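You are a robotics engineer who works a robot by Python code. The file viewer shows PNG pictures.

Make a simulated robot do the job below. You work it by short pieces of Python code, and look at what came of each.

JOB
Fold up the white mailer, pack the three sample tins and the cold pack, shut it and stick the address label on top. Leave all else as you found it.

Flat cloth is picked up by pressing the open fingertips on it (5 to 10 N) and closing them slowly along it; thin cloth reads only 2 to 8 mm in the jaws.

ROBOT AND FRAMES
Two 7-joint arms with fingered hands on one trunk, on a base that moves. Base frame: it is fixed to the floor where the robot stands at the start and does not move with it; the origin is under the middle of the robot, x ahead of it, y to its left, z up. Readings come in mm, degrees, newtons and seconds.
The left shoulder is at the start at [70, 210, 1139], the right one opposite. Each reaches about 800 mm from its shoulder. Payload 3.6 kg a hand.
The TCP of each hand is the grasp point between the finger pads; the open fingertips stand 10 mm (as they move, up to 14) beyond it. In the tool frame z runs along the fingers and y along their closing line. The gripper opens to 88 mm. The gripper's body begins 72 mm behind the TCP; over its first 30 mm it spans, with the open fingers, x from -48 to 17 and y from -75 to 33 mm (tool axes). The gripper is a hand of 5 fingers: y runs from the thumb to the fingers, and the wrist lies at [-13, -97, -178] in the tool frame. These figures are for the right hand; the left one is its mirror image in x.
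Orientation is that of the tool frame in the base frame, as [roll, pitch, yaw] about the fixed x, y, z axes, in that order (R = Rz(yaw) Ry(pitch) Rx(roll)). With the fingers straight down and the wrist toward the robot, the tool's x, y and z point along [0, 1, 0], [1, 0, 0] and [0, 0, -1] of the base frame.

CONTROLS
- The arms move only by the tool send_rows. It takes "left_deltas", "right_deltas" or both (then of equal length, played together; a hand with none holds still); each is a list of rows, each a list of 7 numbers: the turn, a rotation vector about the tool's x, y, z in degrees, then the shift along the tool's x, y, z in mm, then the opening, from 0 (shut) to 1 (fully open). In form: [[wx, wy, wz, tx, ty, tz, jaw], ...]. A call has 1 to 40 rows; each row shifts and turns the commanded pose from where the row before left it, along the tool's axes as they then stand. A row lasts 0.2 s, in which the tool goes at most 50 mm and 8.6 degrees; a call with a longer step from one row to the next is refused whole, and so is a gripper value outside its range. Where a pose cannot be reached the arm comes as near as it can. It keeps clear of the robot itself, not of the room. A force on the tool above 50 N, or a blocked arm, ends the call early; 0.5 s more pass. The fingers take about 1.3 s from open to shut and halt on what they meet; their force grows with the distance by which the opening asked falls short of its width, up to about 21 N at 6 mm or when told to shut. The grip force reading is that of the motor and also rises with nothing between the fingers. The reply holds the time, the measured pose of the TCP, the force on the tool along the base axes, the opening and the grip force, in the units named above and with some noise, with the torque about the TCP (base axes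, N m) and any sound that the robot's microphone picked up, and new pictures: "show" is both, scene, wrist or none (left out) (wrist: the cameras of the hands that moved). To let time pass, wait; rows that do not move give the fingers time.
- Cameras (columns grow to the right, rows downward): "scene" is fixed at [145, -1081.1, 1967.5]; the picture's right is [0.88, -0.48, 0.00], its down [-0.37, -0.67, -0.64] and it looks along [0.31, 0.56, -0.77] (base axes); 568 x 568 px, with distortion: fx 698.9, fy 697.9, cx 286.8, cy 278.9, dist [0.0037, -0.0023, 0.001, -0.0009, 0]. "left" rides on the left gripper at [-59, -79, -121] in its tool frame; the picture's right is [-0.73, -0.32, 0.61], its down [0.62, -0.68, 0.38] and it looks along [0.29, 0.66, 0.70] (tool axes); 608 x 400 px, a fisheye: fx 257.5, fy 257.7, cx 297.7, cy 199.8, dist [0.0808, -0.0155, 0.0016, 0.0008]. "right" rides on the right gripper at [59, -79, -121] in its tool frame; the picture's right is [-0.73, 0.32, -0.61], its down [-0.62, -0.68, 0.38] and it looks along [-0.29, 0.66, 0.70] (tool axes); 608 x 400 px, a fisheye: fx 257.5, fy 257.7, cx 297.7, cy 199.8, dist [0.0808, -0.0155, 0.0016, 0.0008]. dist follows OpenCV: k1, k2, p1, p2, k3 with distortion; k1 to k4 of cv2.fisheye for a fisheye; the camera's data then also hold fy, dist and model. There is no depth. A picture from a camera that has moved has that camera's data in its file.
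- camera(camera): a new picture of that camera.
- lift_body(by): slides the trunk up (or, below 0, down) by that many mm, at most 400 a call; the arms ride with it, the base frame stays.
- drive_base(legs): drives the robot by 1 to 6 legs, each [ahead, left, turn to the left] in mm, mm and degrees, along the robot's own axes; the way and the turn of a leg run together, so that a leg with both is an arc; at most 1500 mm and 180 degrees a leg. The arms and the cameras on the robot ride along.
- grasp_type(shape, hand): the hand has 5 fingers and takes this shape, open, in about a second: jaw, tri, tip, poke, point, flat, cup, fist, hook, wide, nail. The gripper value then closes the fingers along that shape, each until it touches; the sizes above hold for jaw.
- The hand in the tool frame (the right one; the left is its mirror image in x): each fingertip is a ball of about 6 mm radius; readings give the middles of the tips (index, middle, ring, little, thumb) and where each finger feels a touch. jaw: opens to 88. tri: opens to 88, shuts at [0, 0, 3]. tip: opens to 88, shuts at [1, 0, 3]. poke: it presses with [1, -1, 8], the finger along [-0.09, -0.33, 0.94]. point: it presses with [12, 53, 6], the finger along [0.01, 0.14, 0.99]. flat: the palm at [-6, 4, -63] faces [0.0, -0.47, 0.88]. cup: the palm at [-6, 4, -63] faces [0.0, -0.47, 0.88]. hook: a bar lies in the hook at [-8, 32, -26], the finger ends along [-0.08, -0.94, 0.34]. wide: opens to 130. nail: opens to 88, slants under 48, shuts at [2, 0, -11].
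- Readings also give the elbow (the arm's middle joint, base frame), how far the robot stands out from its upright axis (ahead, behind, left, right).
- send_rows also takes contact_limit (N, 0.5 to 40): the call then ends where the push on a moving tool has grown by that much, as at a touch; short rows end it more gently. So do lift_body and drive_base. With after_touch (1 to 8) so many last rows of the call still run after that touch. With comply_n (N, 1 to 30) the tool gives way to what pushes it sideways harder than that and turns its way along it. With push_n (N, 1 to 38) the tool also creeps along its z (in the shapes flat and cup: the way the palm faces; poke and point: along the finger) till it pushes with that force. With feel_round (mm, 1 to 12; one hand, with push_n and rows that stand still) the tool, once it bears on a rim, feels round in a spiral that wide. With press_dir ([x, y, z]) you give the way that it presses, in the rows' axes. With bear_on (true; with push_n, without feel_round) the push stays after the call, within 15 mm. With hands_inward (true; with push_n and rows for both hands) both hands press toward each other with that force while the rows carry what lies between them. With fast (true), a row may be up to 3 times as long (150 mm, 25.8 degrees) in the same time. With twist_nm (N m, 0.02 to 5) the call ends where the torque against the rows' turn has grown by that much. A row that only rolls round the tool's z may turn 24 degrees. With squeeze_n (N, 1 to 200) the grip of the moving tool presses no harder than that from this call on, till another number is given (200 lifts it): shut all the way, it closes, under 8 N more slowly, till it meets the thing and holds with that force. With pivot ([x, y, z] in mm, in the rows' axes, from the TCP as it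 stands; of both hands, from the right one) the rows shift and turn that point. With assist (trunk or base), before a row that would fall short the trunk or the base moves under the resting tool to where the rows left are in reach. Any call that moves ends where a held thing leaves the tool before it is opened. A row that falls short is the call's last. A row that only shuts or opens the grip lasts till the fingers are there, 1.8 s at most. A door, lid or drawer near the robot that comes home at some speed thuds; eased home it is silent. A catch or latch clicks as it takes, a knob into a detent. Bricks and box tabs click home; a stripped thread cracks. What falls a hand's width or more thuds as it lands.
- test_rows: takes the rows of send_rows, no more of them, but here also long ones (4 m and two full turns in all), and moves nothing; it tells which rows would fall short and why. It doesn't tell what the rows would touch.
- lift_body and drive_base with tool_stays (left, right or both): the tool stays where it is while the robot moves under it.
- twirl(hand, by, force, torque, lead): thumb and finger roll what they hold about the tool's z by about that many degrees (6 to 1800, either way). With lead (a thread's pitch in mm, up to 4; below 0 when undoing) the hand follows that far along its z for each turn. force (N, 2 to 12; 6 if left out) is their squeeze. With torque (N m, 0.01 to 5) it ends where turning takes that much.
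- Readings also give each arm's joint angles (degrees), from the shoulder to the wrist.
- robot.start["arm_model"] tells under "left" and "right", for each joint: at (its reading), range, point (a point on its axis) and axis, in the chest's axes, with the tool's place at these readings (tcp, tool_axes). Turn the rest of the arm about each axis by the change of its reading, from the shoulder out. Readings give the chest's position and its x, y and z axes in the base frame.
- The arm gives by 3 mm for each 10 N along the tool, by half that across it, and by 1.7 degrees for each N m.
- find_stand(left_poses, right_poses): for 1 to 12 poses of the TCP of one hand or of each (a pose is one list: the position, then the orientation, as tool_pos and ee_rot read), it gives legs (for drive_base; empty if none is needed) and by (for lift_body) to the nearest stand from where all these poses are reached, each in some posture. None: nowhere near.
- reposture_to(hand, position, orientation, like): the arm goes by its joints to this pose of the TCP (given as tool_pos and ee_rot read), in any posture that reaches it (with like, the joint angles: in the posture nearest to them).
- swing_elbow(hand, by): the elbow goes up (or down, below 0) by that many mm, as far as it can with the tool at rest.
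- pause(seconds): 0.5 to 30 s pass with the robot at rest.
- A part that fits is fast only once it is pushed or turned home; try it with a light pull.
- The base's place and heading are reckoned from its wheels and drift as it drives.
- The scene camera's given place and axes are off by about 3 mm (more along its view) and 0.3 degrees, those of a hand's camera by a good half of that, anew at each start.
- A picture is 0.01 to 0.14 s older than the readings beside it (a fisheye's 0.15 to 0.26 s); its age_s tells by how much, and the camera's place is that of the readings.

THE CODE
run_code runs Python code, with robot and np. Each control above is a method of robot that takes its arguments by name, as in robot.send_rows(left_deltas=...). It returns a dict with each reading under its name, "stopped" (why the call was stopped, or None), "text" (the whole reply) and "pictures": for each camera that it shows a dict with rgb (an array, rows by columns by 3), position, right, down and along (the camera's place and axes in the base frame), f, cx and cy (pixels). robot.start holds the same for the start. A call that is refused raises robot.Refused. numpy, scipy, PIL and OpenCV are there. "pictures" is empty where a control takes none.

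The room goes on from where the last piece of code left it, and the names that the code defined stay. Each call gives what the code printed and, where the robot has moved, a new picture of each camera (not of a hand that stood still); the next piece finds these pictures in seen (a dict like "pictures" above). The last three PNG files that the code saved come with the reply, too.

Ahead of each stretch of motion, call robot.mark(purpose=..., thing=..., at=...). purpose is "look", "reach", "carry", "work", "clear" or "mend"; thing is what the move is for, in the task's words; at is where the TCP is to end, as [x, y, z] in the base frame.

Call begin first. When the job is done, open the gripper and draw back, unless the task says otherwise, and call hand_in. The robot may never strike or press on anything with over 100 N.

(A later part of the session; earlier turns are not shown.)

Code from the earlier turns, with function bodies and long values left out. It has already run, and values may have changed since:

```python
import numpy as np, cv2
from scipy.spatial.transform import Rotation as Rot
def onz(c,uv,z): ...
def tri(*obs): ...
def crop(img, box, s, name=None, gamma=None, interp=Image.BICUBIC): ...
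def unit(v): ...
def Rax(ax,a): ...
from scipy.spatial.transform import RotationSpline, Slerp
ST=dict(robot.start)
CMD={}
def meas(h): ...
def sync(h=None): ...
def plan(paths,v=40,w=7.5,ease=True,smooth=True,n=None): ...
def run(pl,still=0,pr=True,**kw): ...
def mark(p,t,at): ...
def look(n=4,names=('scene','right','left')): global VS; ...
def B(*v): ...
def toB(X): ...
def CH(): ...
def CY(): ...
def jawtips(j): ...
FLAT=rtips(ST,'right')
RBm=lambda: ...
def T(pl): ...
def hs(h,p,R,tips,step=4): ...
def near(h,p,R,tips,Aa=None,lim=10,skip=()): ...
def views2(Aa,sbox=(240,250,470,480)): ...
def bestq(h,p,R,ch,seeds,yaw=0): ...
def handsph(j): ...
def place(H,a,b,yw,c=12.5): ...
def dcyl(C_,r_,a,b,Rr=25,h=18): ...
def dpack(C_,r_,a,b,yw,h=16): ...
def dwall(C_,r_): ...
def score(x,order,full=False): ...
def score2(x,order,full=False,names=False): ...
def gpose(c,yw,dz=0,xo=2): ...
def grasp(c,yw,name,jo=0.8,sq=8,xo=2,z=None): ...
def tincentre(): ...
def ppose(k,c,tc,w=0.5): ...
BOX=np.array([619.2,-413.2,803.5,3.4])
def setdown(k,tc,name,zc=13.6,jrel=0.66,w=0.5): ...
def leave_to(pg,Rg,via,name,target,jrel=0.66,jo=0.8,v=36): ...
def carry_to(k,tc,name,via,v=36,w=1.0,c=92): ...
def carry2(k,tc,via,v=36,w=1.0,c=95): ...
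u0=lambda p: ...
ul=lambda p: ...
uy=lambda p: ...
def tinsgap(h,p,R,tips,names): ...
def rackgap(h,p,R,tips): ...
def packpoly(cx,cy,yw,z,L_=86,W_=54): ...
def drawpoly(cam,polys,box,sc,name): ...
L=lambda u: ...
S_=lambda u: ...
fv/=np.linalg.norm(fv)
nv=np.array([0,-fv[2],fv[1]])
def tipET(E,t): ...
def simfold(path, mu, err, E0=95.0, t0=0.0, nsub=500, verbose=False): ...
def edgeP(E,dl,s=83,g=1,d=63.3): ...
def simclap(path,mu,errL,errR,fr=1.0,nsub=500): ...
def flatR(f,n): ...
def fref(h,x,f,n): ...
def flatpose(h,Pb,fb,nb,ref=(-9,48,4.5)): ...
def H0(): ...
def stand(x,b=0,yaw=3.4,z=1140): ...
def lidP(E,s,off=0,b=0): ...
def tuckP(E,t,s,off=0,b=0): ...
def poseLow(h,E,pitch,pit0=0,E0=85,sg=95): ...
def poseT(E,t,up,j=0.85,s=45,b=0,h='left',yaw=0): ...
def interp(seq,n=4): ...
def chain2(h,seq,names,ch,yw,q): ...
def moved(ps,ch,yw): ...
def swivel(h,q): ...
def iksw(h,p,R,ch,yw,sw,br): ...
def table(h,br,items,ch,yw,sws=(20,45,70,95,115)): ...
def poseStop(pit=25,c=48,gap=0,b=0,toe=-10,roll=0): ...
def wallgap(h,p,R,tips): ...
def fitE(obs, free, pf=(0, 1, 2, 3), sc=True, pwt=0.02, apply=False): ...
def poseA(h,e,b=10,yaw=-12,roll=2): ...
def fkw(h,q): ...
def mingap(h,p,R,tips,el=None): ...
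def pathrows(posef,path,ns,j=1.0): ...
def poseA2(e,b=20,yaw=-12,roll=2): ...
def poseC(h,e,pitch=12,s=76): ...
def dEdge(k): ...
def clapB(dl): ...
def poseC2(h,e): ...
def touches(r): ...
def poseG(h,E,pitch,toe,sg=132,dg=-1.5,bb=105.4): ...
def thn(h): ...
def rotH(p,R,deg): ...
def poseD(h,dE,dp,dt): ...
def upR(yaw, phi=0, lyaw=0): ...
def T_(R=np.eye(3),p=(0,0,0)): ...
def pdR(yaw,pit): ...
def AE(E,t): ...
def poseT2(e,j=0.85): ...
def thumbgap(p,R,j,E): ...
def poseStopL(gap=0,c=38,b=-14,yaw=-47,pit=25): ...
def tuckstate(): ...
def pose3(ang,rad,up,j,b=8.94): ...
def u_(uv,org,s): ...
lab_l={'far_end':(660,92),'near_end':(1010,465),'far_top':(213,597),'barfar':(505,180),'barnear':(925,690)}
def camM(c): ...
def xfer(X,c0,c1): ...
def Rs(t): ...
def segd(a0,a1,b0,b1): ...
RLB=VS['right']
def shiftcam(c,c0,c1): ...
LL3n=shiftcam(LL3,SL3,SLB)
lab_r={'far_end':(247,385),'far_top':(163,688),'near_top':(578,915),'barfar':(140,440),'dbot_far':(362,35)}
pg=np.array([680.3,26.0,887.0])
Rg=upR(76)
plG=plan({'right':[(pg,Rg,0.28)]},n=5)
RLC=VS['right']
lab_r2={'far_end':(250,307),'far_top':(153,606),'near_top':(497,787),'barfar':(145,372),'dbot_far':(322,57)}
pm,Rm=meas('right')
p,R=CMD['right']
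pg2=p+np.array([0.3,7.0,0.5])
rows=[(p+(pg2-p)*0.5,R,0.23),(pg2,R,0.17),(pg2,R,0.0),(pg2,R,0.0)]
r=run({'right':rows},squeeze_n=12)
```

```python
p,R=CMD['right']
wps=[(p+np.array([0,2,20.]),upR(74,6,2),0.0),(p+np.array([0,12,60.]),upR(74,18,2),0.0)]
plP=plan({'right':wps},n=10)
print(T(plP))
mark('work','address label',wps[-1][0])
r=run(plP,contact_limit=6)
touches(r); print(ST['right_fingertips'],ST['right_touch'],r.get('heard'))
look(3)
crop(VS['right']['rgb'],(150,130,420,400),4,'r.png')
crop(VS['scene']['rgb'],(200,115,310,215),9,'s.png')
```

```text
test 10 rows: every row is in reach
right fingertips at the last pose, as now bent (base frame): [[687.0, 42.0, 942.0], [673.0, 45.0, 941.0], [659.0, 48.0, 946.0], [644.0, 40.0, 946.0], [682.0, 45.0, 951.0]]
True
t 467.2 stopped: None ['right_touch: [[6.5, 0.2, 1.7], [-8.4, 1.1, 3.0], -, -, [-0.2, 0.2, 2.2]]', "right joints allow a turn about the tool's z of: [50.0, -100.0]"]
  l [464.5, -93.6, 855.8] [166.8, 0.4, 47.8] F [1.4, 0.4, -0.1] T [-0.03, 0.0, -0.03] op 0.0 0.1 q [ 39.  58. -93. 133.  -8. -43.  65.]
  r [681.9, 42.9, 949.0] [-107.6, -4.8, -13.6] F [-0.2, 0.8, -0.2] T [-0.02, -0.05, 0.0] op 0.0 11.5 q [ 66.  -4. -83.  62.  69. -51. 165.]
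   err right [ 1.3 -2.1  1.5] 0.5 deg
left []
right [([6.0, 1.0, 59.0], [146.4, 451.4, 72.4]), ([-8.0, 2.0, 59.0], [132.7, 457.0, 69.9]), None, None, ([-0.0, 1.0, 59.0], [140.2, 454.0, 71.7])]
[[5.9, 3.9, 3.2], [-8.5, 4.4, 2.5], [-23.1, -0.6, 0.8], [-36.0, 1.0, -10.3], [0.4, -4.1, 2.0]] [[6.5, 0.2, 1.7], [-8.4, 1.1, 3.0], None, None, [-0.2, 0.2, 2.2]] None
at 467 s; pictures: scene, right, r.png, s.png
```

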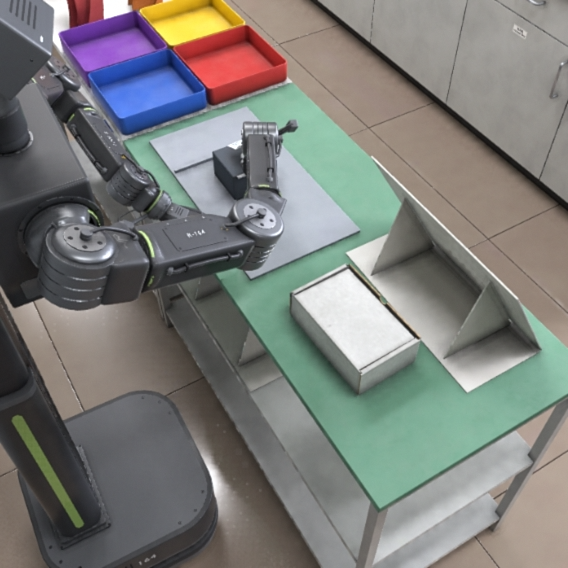

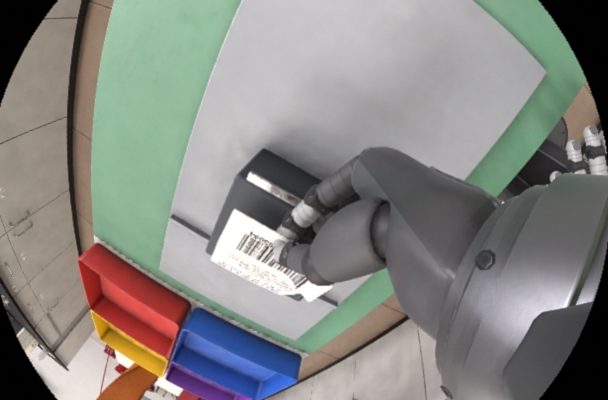

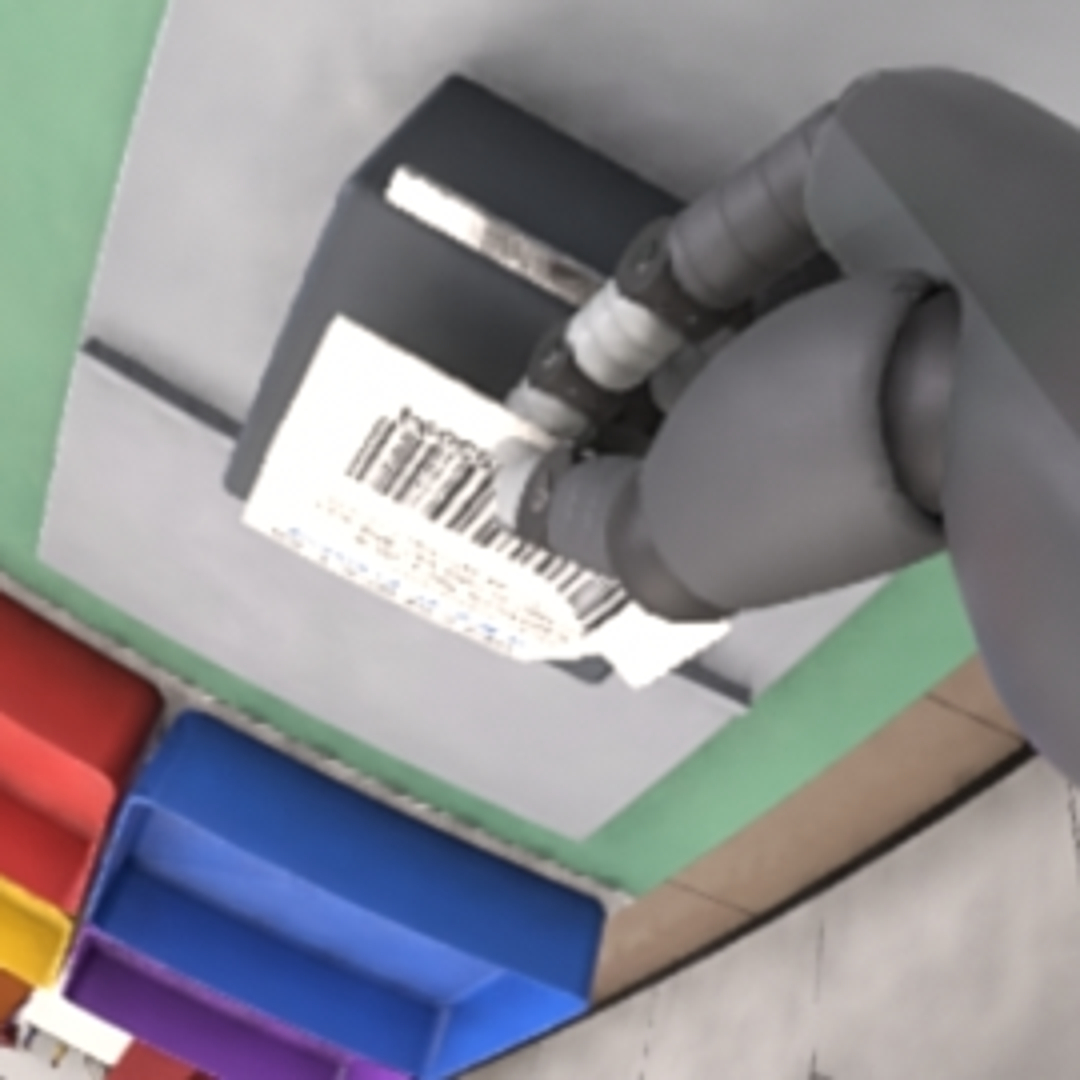

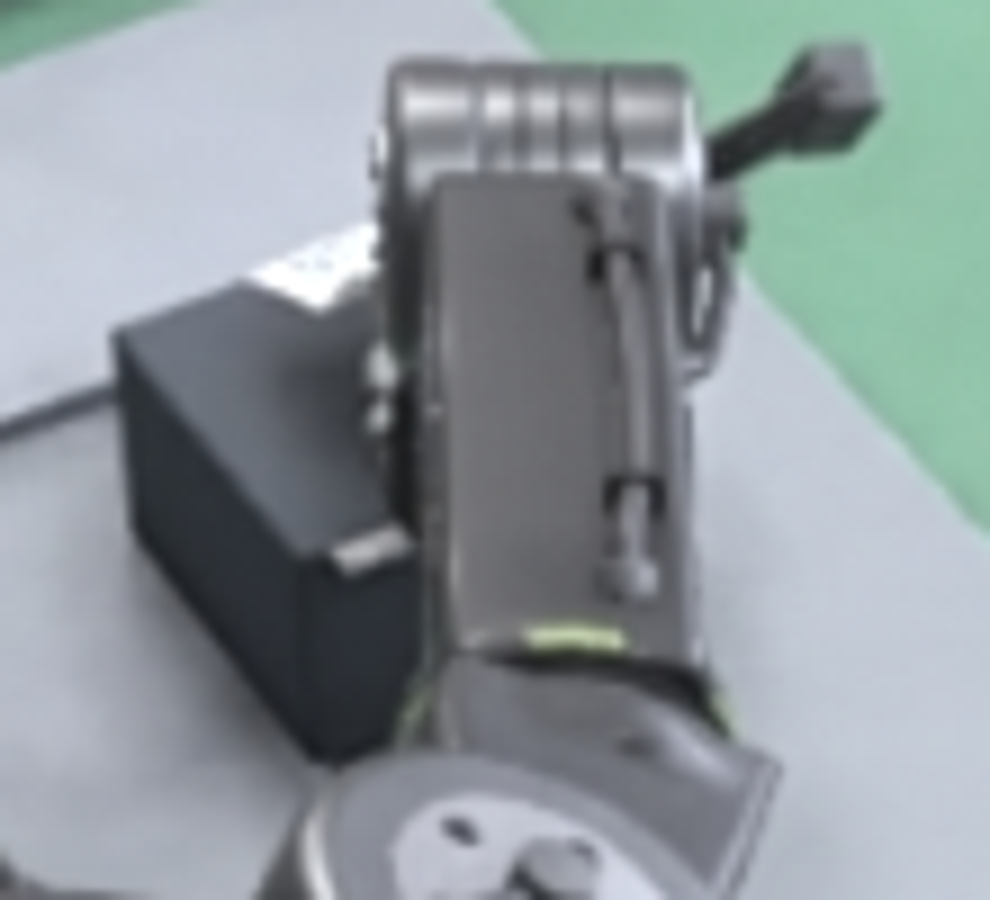

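```python
RLD=VS['right']; SLD=VS['scene']
pm,Rm=meas('right')
def rayof(c,uv):
    a=onz(c,uv,0.0); o=np.array(c['position']); d=(a-o)/np.linalg.norm(a-o)
    return o,d
def onsphere(c,uv,cen,rad):
    o,d=rayof(c,uv); b=d@(o-cen); disc=b*b-((o-cen)@(o-cen)-rad*rad)
    return o+d*(-b+np.sqrt(max(disc,0)))
pin=pm+Rm@np.array([0,0,3.])
for nm,uv in (('far_top',(243,520)),('near_top',(525,661))):
    u=u_(uv,(150,130),4)
    for rad in (104,108,112): 
        X=onsphere(RLD,u,pin,rad); print(nm,rad,X,Rm.T@(X-pm))
    print('  on z887',onz(RLD,u,887))
print('near_top tri',tri((RLD,u_((525,661),(150,130),4)),(SLD,u_((240,277),(200,115),9))))
X=onsphere(RLD,u_((337,315),(150,130),4),pin,39); print('far_end',X,Rm.T@(X-pm))
print(ST['right_elbow'],swivel('right',np.array(ST['right_joint angles'])))
```

```text
far_top 104 [724.18 135.25 915.45] [ 16.5    3.26 105.63]
far_top 108 [724.46 138.74 912.71] [ 15.73   4.78 109.74]
far_top 112 [724.75 142.2  909.98] [ 14.97   6.29 113.82]
  on z887 [727.14 171.37 887.  ]
near_top 104 [649.97 136.7  909.88] [-56.18   7.63  90.19]
near_top 108 [649.02 139.85 907.32] [-58.05   9.06  93.62]
near_top 112 [648.06 142.98 904.78] [-59.92  10.49  97.04]
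  on z887 [641.41 164.92 887.  ]
near_top tri (array([648.99, 138.4 , 906.21]), [1.8, 1.8])
far_end [721.87  40.98 948.7 ] [39.14  1.15  8.26]
[475.1, -341.6, 1124.7] 70.28846352037921
at 467 s; pictures: none, as the robot has not moved
```

```python
look(4)
views2(AE(-2,90),sbox=(270,245,440,405))
print('FLAT',np.array(FLAT)); print(ST['left_fingertips'])
print([ (round(t[0],1),round(float(np.dot(np.array(t)-fref('left',0,0,0),fv)),1),round(float(np.dot(np.array(t)-fref('left',0,0,0),nv)),1)) for t in ST['left_fingertips']], fv,nv,fref('left',0,0,0))
for ph in (15,20,25,30):
    for j in (0,0.12):
        R=upR(76,ph,5); C_,r_,n_=hs('right',np.zeros(3),R,jawtips(j))
        z=C_[:,2]-r_; i=z.argmin(); print(ph,j,n_[i],z[i].round(1),C_[i].round(0))
```

```text
FLAT [[  9.8  81.6 -20.8]
 [ -8.7  88.8 -16.8]
 [-27.4  81.9 -19.7]
 [-45.6  62.7 -29.9]
 [ 33.8  48.2 -39.4]]
[[-10.2, 80.3, -21.0], [9.3, 88.7, -15.9], [27.5, 81.1, -18.8], [45.1, 60.5, -27.2], [-33.9, 48.3, -39.8]]
[(-10.2, 60.9, 0.9), (9.3, 70.7, 1.5), (27.5, 62.7, 2.5), (45.1, 40.6, 4.8), (-33.9, 23.9, -0.6)] [0.   0.88 0.47] [ 0.   -0.47  0.88] [  0.    26.99 -50.54]
15 0 f2 -34.0 [-27. -32. -26.]
15 0.12 f2 -37.4 [-27. -34. -29.]
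20 0 f2 -31.4 [-27. -34. -23.]
20 0.12 f2 -34.5 [-27. -37. -26.]
25 0 f2 -28.5 [-27. -36. -21.]
25 0.12 f2 -31.4 [-27. -39. -23.]
30 0 f2 -25.5 [-26. -38. -17.]
30 0.12 f2 -28.1 [-27. -41. -20.]
at 467 s; pictures: a.png, b.png, c.png
```

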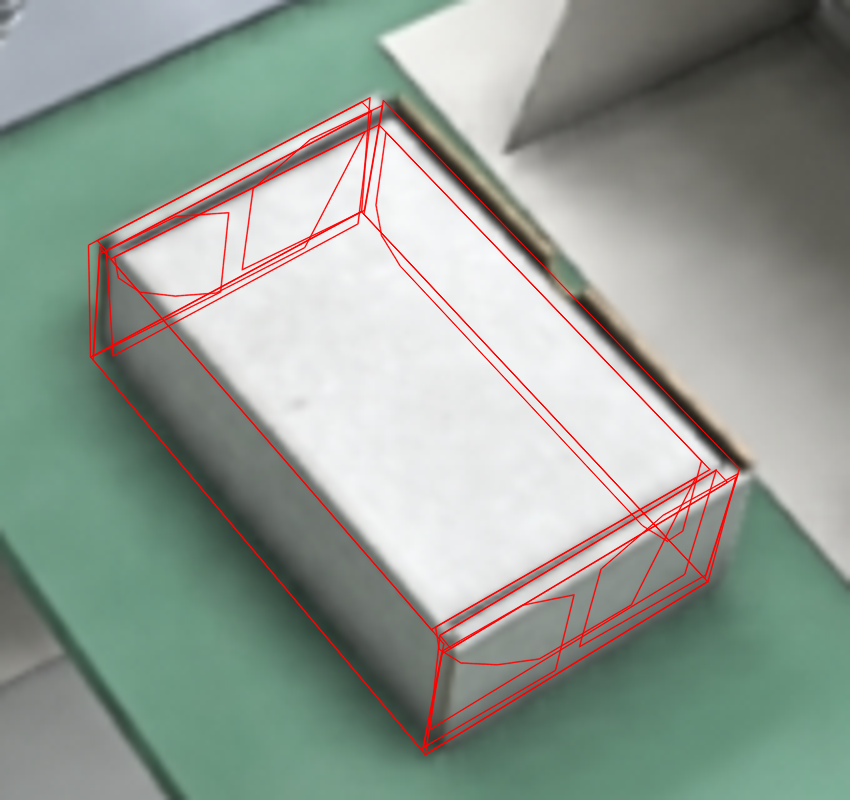

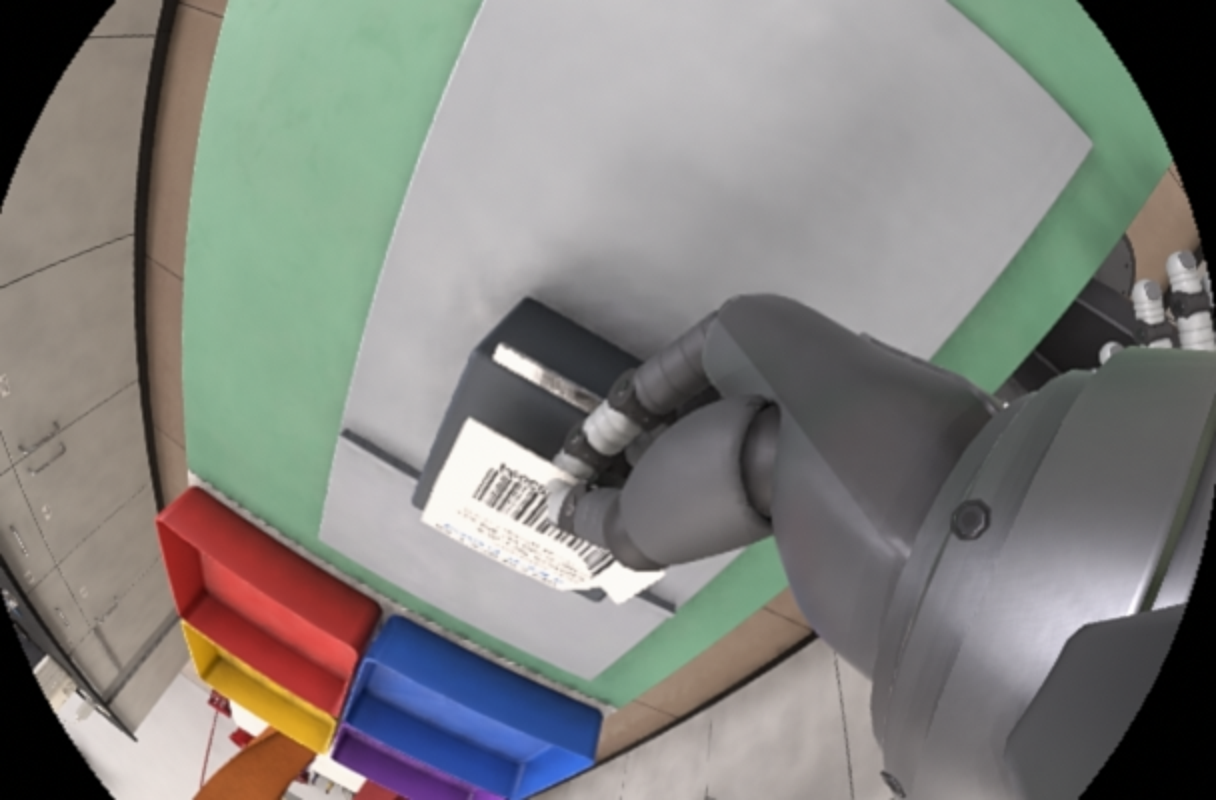

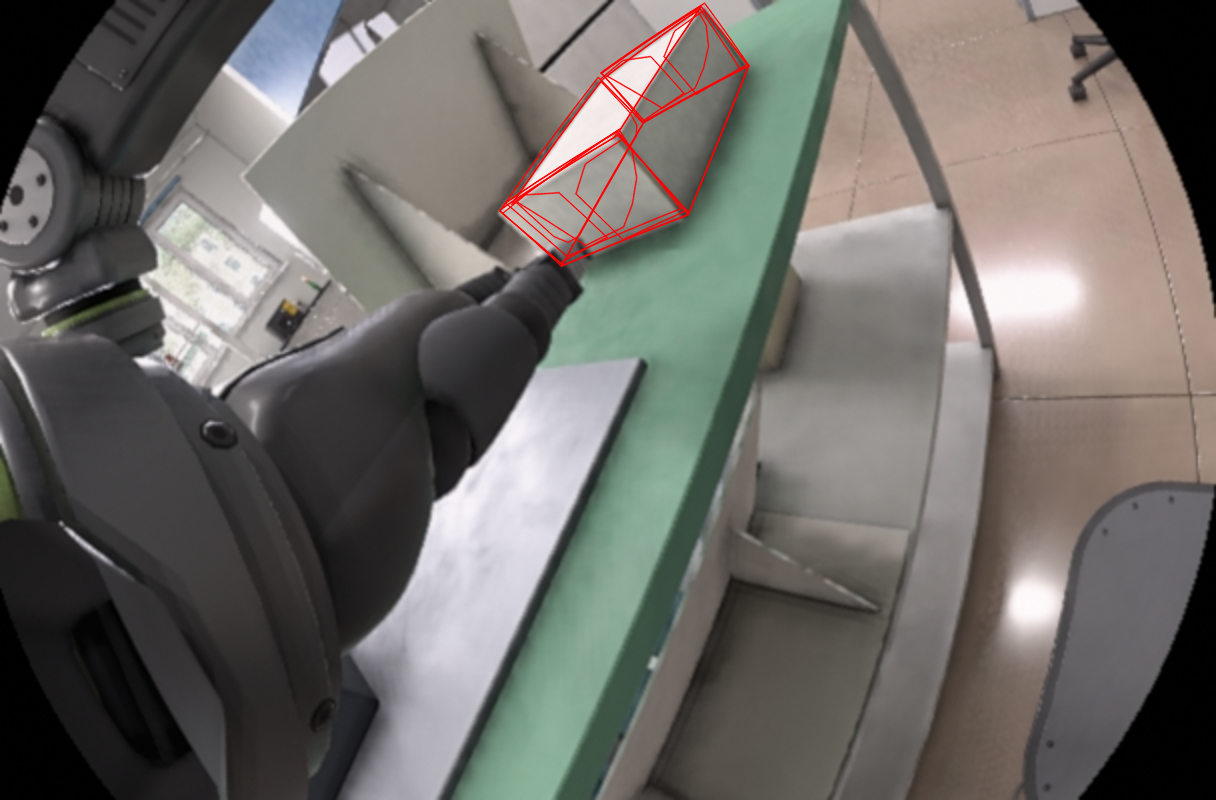

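```python
BOX[0]+=4.0; BOX[1]-=0.5
print(BOX)
def lidc(a): return 73.35-(a+66.6)*np.tan(np.radians(1.8))
farmid=np.array([-21.2,7.0,102.0]); edge=np.array([73.5,-4,16.])
def labR(psi):
    u=unit(farmid-np.array([0,0,3.])); e=unit(edge-u*(edge@u)); Mt=np.c_[e,u,np.cross(e,u)]
    ub=RBm()@np.array([0,np.cos(np.radians(psi)),-np.sin(np.radians(psi))]); eb=RBm()@np.array([1,0,-np.tan(np.radians(1.8))]); eb=unit(eb-ub*(eb@ub))
    return np.c_[eb,ub,np.cross(eb,ub)]@Mt.T
Rp=labR(24); pp=B(0,55,lidc(0))-Rp@farmid
print(pp,toB(pp),Rot.from_matrix(Rp).as_euler('xyz',degrees=True))
print(near('right',pp,Rp,jawtips(0),AE(-2,90),lim=25))
table('right',-1,[('place',(pp,Rp)),('out',(pp+np.array([3,-45,0]),Rp)),('stop',(B(0,-124,55),Rp))],CH(),CY())
def pressL(a,b,gap,yaw,pit,roll=0):
    R=pdR(yaw,pit)
    if roll: R=Rax(R@fv,roll)@R
    tipm=np.array([9.3,86,-17.5])
    return B(a,b,lidc(a)+6+gap)-R@tipm,R
it=[]
for yw in (-55,-70,-85):
    for b in (45,-55):
        it.append(('L%d_%d'%(yw,b),pressL(0,b,0,yw,10)))
table('left',-1,it,CH(),CY(),sws=(20,45,70,95))
print(swivel('left',np.array(ST['left_joint angles'])))
```

```text
[ 653.26 -414.33  804.      5.11]
[ 656.22 -454.68  917.59] [ -0.64 -40.45 113.59] [-110.55    0.07   -8.15]
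['lid-f1 12']
  place  | -26 (  54 -107   97) | -11 (  74 -92  104) |   5 (  93 -76  106) |  20 ( 114 -61  102) |  28 ( 134 -50   93)
  out    | -26 (  53 -107   90) | -13 (  75 -94   97) |   1 (  95 -80   98) |  15 ( 117 -66   94) |  25 ( 137 -56   86)
  stop   | -18 (  50 -99   76) |  -8 (  73 -89   81) |   2 (  95 -79   82) |  12 ( 119 -69   79) |  19 ( 139 -62   73)
  L-55_45  |  26 (  24 -44   -9) |  35 (  23 -37   16) |  38 (  16 -31   46) |  34 (   2 -28   82)
  L-55_-55  |  12 (  17 -37   -0) |  17 (  19 -33   23) |  19 (  17 -29   49) |  15 (  11 -25   80)
  L-70_45  |  25 (  49 -50  -40) |  34 (  58 -37  -26) |  39 (  63 -23  -10) |  37 (  49  -9   24)
  L-70_-55  |  11 (  47 -40  -37) |  17 (  58 -31  -24) |  19 (  68 -19  -11) |  17 (  72  -8    7)
  L-85_45  |  21 (  65 -60  -64) |  30 (  84 -47  -60) |  34 ( 106 -34  -62) |  23 ( 141 -23  -77)
  L-85_-55  |   6 (  70 -49  -70) |  10 (  92 -41  -69) |  12 ( 119 -34  -72) |  11 ( 152 -28  -83)
84.73027977053725
at 467 s; pictures: none, as the robot has not moved
```

```python
sync('right')
p0,R0=CMD['right']
sl=Slerp([0,1],Rot.from_matrix([R0,Rp]))
ph=pp+np.array([0,-2,22.])
wps=[(np.array([676,-20,968.]),Rs(0.1),0.0),(np.array([664,-220,975.]),Rs(0.5),0.0),(np.array([658,-390,965.]),Rs(0.9),0.0),(ph,Rp,0.0)]
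plC=plan({'right':wps},v=30)
print(len(plC['right']))
for p,R,j in plC['right']:
    fe=p+R@farmid
    print(p.round(0),fe.round(0),rackgap('right',p,R,jawtips(0)))
print(T(plC))
```

```text
19
[681.  33. 953.] [686. 130. 913.] cam 152
[679.  13. 960.] [683. 109. 921.] cam 138
[676. -16. 968.] [680.  81. 928.] cam 122
[674. -45. 970.] [677.  51. 930.] cam 108
[672. -75. 971.] [674.  22. 931.] cam 98
[ 670. -104.  973.] [672.  -8. 933.] cam 94
[ 668. -134.  974.] [669. -38. 933.] cam 95
[ 667. -163.  974.] [667. -67. 934.] cam 97
[ 665. -193.  975.] [664. -97. 934.] cam 98
[ 664. -223.  975.] [ 662. -126.  934.] cam 99
[ 663. -252.  975.] [ 660. -156.  933.] cam 100
[ 662. -282.  974.] [ 658. -186.  932.] cam 100
[ 660. -311.  972.] [ 656. -215.  931.] cam 101
[ 660. -341.  970.] [ 654. -245.  928.] cam 101
[ 659. -370.  967.] [ 653. -275.  925.] cam 101
[ 658. -399.  963.] [ 651. -304.  921.] cam 100
[ 657. -427.  954.] [ 650. -332.  911.] cam 99
[ 656. -447.  944.] [ 649. -352.  902.] cam 98
[ 656. -457.  940.] [ 648. -362.  897.] cam 98
test 19 rows: every row is in reach
right fingertips at the last pose, as now bent (base frame): [[664.0, -457.0, 930.0], [649.0, -456.0, 929.0], [635.0, -454.0, 936.0], [621.0, -463.0, 938.0], [658.0, -455.0, 938.0]]
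True
at 467 s; pictures: scene
```

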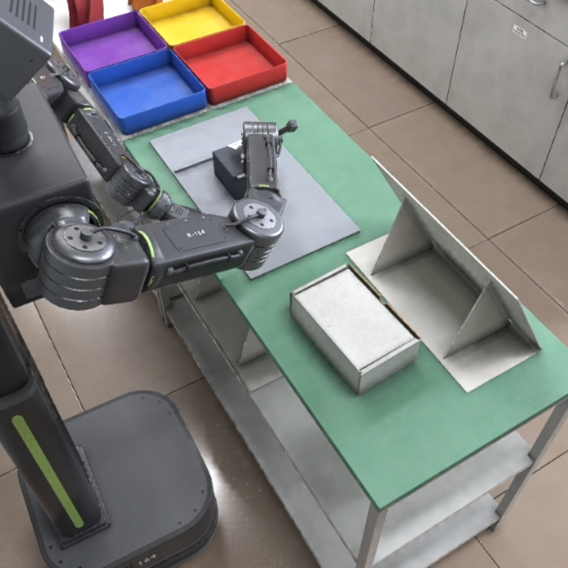

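```python
mark('carry','address label',ph)
r=run(plC)
touches(r); print(ST['right_fingertips'],ST['right_touch'],r.get('heard'), swivel('right',np.array(ST['right_joint angles'])))
look(4)
RLE=VS['right']; SLE=VS['scene']; LLE=VS['left']
crop(VS['right']['rgb'],(150,130,420,400),4,'r.png')
crop(VS['scene']['rgb'],(270,245,440,405),6,'s.png')
crop(VS['left']['rgb'],(200,0,400,160),5,'l.png')
```

```text
t 472.1 stopped: None ['right_touch: [[6.3, 0.5, 3.1], [-9.6, 0.6, 2.1], -, -, [0.8, -0.7, 1.4]]', "right joints allow a turn about the tool's z of: [20.0, -140.0]"]
  l [464.3, -95.5, 857.1] [166.8, 0.3, 47.7] F [0.8, 0.4, 0.3] T [-0.03, -0.01, 0.02] op 0.0 0.0 q [ 39.  58. -93. 133.  -8. -43.  65.]
  r [655.2, -457.0, 935.7] [-110.1, -0.2, -8.1] F [1.1, -0.1, -0.5] T [-0.01, -0.01, 0.03] op 0.0 11.5 q [ 57.  61. -70.  80. 108. -66. 105.]
   err right [-1.02 -0.32 -3.89] 0.5 deg
left []
right [([6.0, 2.0, 60.0], [71.5, -41.4, 57.7]), ([-10.0, 2.0, 59.0], [55.8, -38.8, 57.9]), None, None, ([1.0, 0.0, 59.0], [65.8, -41.3, 59.4])]
[[5.9, 3.9, 3.2], [-9.9, 4.3, 1.8], [-23.1, -0.6, 0.8], [-36.0, 1.0, -10.3], [1.1, -3.8, 2.0]] [[6.3, 0.5, 3.1], [-9.6, 0.6, 2.1], None, None, [0.8, -0.7, 1.4]] None 87.46061398042183
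at 472 s; pictures: scene, right, r.png, s.png, l.png
```

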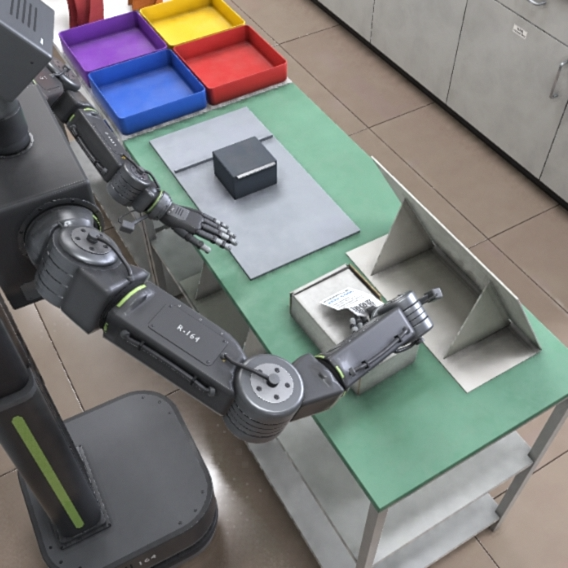

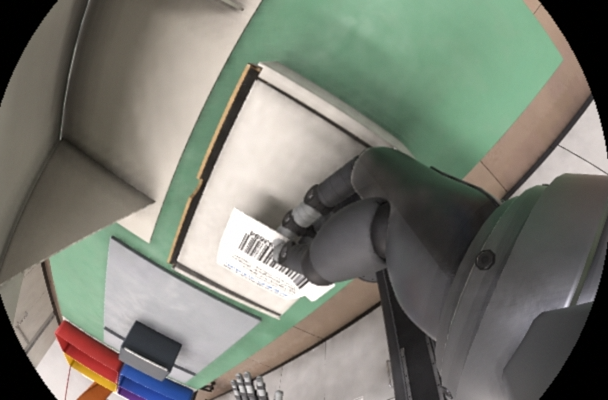

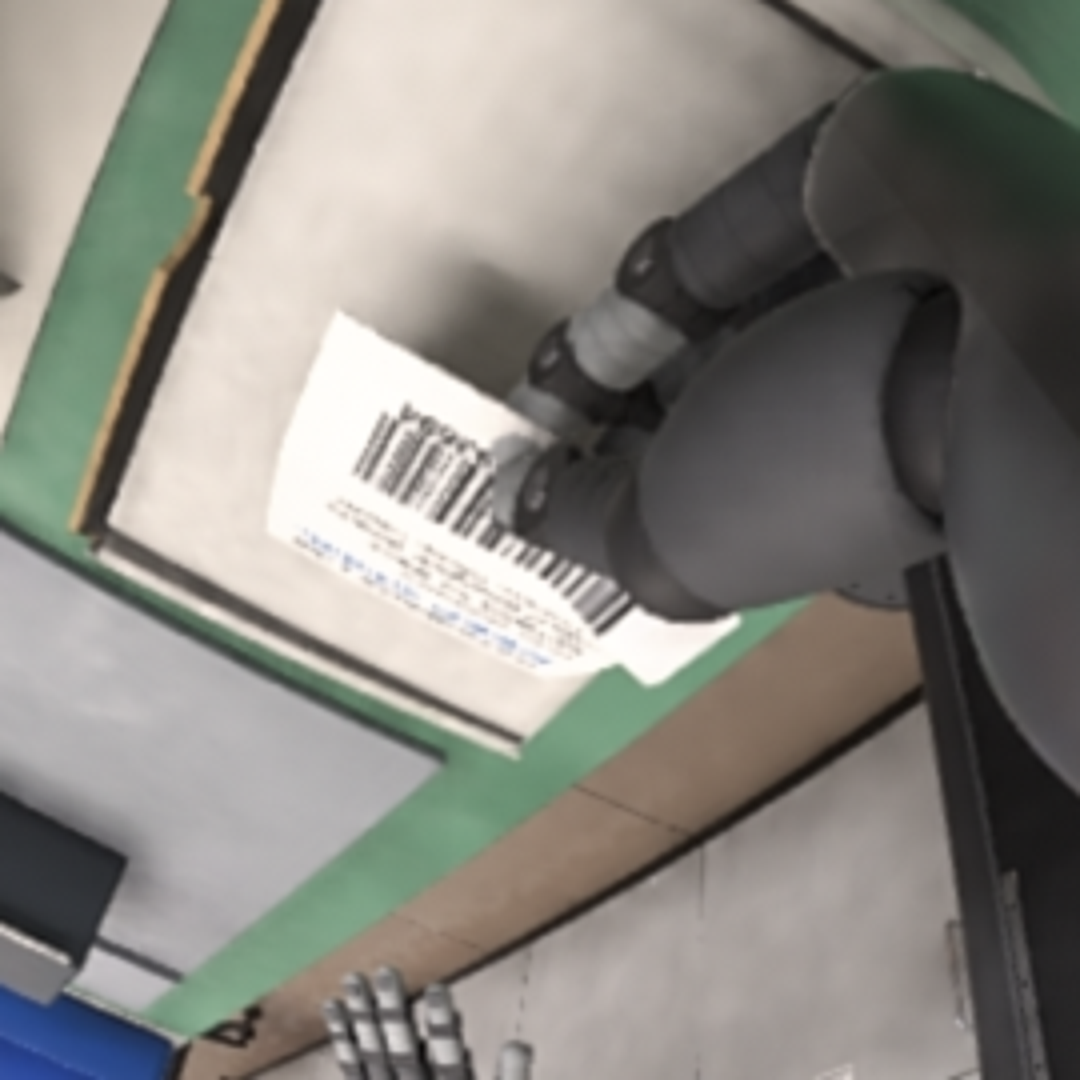

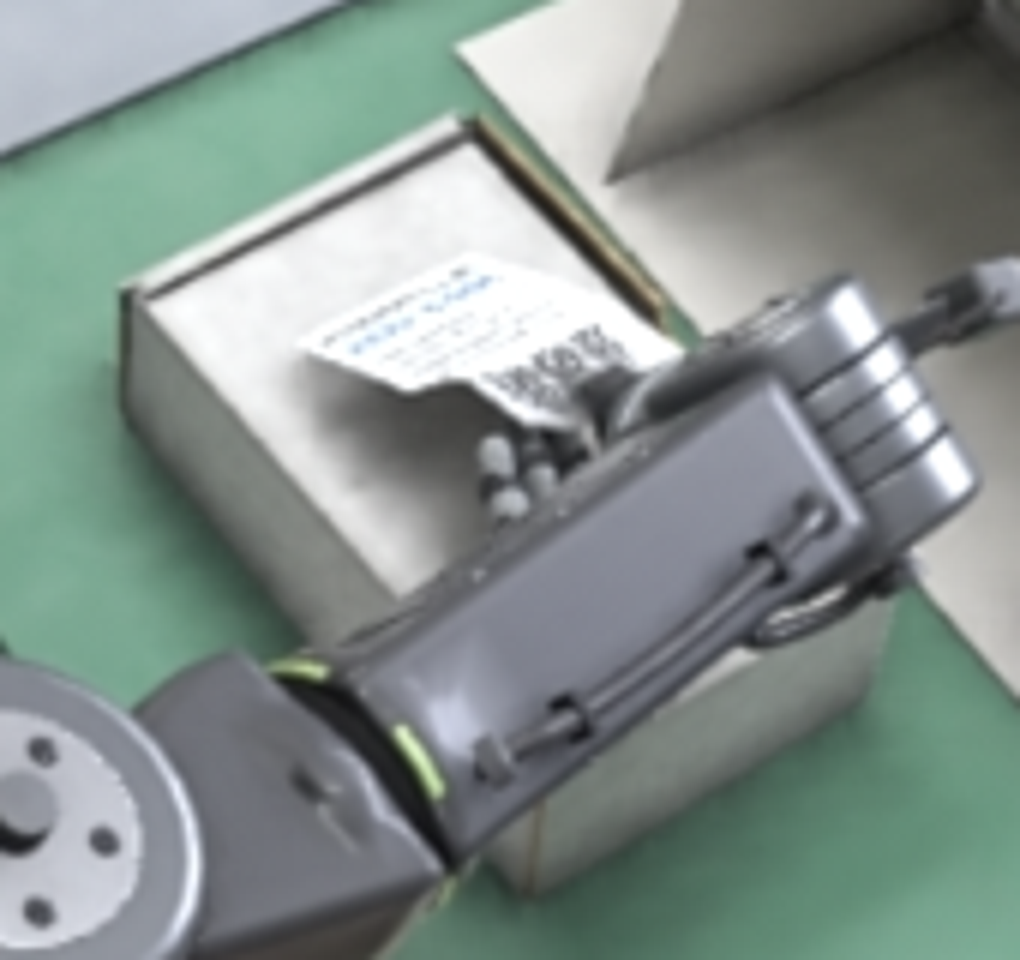

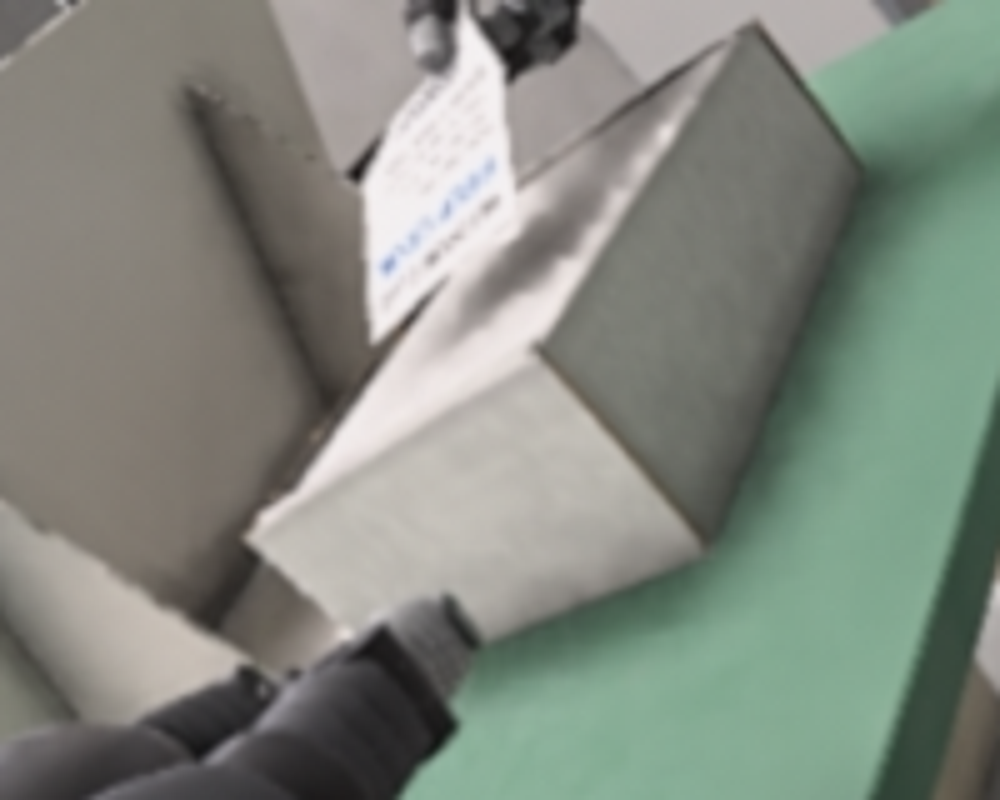

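```python
def o3(r_=None,s_=None,l_=None):
    ob=[]
    if r_: ob.append((RLE,u_(r_,(150,130),4)))
    if s_: ob.append((SLE,u_(s_,(270,245),6)))
    if l_: ob.append((LLE,u_(l_,(200,0),5)))
    return tri(*ob)
pts={'lab far_top':((266,530),(472,251),(373,345)),'lab near_top':((545,678),(293,343),(522,229)),
     'lid front-left':((106,523),(470,138),None),'box back-left':((520,755),(128,289),(538,347)),'lab far_end':((338,310),(690,352),None)}
PT={}
pm,Rm=meas('right')
for k,v in pts.items():
    X,e=o3(*v); PT[k]=X; print(k,X,e,'box',toB(X),'tool',Rm.T@(X-pm))
d=toB(PT['lab far_top'])-toB(PT['lab near_top']); print(np.linalg.norm(d),np.degrees(np.arctan2(d[1],d[0])))
print('pinch',toB(pm+Rm@np.array([0,0,3])))
```

```text
lab far_top [ 678.82 -356.89  889.06] [1.3, 0.7, 1.8] box [30.57 54.94 85.06] tool [  9.12   8.63 112.24]
lab near_top [ 604.2  -363.94  893.07] [2.2, 2.1, 2.3] box [-44.39  54.56  89.07] tool [-63.76  10.63  94.35]
lid front-left [ 714.12 -302.41  872.48] [0.2, 0.2] box [ 70.57 106.07  68.48] tool [ 36.33   4.04 173.29]
box back-left [ 576.51 -306.85  876.95] [1.3, 0.6, 1.1] box [-66.89 113.89  72.95] tool [-99.27   7.57 149.25]
lab far_end [ 695.76 -454.    931.77] [1.2, 1.2] box [ 38.8  -43.29 127.77] tool [39.72  0.84  9.55]
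75.06072867341558 0.2860798846861083
pinch [ -1.22 -39.93 130.67]
at 472 s; pictures: none, as the robot has not moved
```

```python
sync()
BOX[0]+=1.3; BOX[1]+=1.0
p0,R0=CMD['right']
pa=p0+RBm()@np.array([7,3,-10.]); pb=p0+RBm()@np.array([7,2.5,-16.]); pc=p0+RBm()@np.array([7,0.5,-22.])
rowsR=[(p0+(pa-p0)*t,R0,0.0) for t in (0.15,0.4,0.7,1.0)]+[(pa+(pb-pa)*0.5,R0,0.0),(pb,R0,0.0),(pb+(pc-pb)*0.5,R0,0.0),(pc,R0,0.0)]
print(near('right',pc,R0,jawtips(0),AE(-1.8,90),lim=25))
pL,RL=pressL(-2,39,16,-74,10)
print(pL)
pl0,Rl0=CMD['left']
wl=[(np.array([520,-150,900.]),pdR(-55,13),1.0),(pL+np.array([-22,45,28.]),pdR(-70,10),1.0),(pL,RL,1.0)]
plL=plan({'left':wl},v=24)
n=len(plL['left']); print(n)
for p2,R2,j2 in plL['left']: print(p2.round(0),toB(p2+R2@np.array([9.3,88,-16])).round(0),near('left',p2,R2,FLAT,AE(-1.8,90),lim=20))
plD={'left':plL['left'],'right':rowsR+[rowsR[-1]]*(n-len(rowsR))}
print(T(plD))
```

```text
['lid-f1 8', 'oR-f1 24', 'sR-f1 20', 'iR-f1 20', 'dR-f1 20']
[ 619.13 -303.88  853.96]
14
[469. -99. 862.] [-95. 274.  94.] []
[ 479. -108.  873.] [-88. 262. 106.] []
[ 493. -121.  887.] [-79. 245. 120.] []
[ 508. -136.  897.] [-70. 226. 131.] []
[ 523. -153.  900.] [-60. 205. 134.] []
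[ 538. -171.  899.] [-50. 184. 134.] []
[ 552. -190.  897.] [-41. 163. 133.] []
[ 565. -208.  894.] [-33. 141. 130.] []
[ 578. -227.  890.] [-25. 120. 127.] []
[ 590. -247.  885.] [-18.  99. 123.] []
[ 601. -266.  879.] [-12.  77. 118.] []
[ 611. -285.  868.] [ -6.  57. 107.] []
[ 617. -298.  859.] [-3. 43. 97.] []
[ 619. -304.  854.] [-2. 37. 93.] ['lid-t1 16']
test 14 rows: every row is in reach
left fingertips at the last pose, as now bent (base frame): [[630.0, -372.0, 898.0], [651.0, -375.0, 896.0], [667.0, -362.0, 895.0], [677.0, -337.0, 897.0], [597.0, -343.0, 906.0]]
right fingertips at the last pose, as now bent (base frame): [[670.0, -456.0, 908.0], [654.0, -455.0, 908.0], [642.0, -453.0, 913.0], [627.0, -462.0, 915.0], [666.0, -454.0, 916.0]]
True
at 472 s; pictures: scene
```

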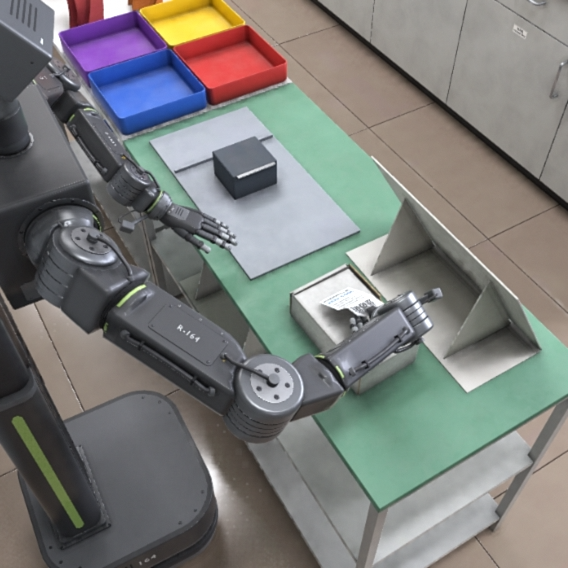

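```python
mark('carry','address label',pc)
r=run(plD)
touches(r); print(r.get('heard'))
look(4)
crop(VS['right']['rgb'],(150,130,420,400),4,'r.png')
crop(VS['scene']['rgb'],(270,245,440,405),6,'s.png')
crop(VS['left']['rgb'],(100,0,450,250),3,'l.png')
```

```text
t 475.7 stopped: None ['right_touch: [[4.7, -0.2, 3.1], [-9.0, 1.3, 3.1], -, -, [-0.5, -0.6, 3.4]]', "left joints allow a turn about the tool's z of: [80.0, -90.0]", "right joints allow a turn about the tool's z of: [20.0, -140.0]"]
  l [620.3, -302.6, 852.6] [161.8, 0.2, 15.9] F [-0.1, -0.3, -0.3] T [-0.03, 0.03, 0.0] op 0.0 0.2 q [  78.   10. -122.   78.   45.    1.   38.]
  r [663.7, -458.4, 911.7] [-110.1, -0.2, -8.1] F [-0.4, -0.6, 0.0] T [-0.02, 0.01, 0.01] op 0.0 12.4 q [ 55.  58. -70.  75. 108. -65. 102.]
   err left [ 1.17  1.28 -1.36] 0.2 deg
   err right [ 1.57 -2.52 -2.  ] 0.0 deg
left []
right [([5.0, 1.0, 60.0], [76.9, -43.9, 34.4]), ([-9.0, 3.0, 59.0], [63.5, -41.2, 32.9]), None, None, ([-0.0, 1.0, 61.0], [71.9, -42.3, 34.7])]
None
at 476 s; pictures: scene, right, left, r.png, s.png, l.png
```

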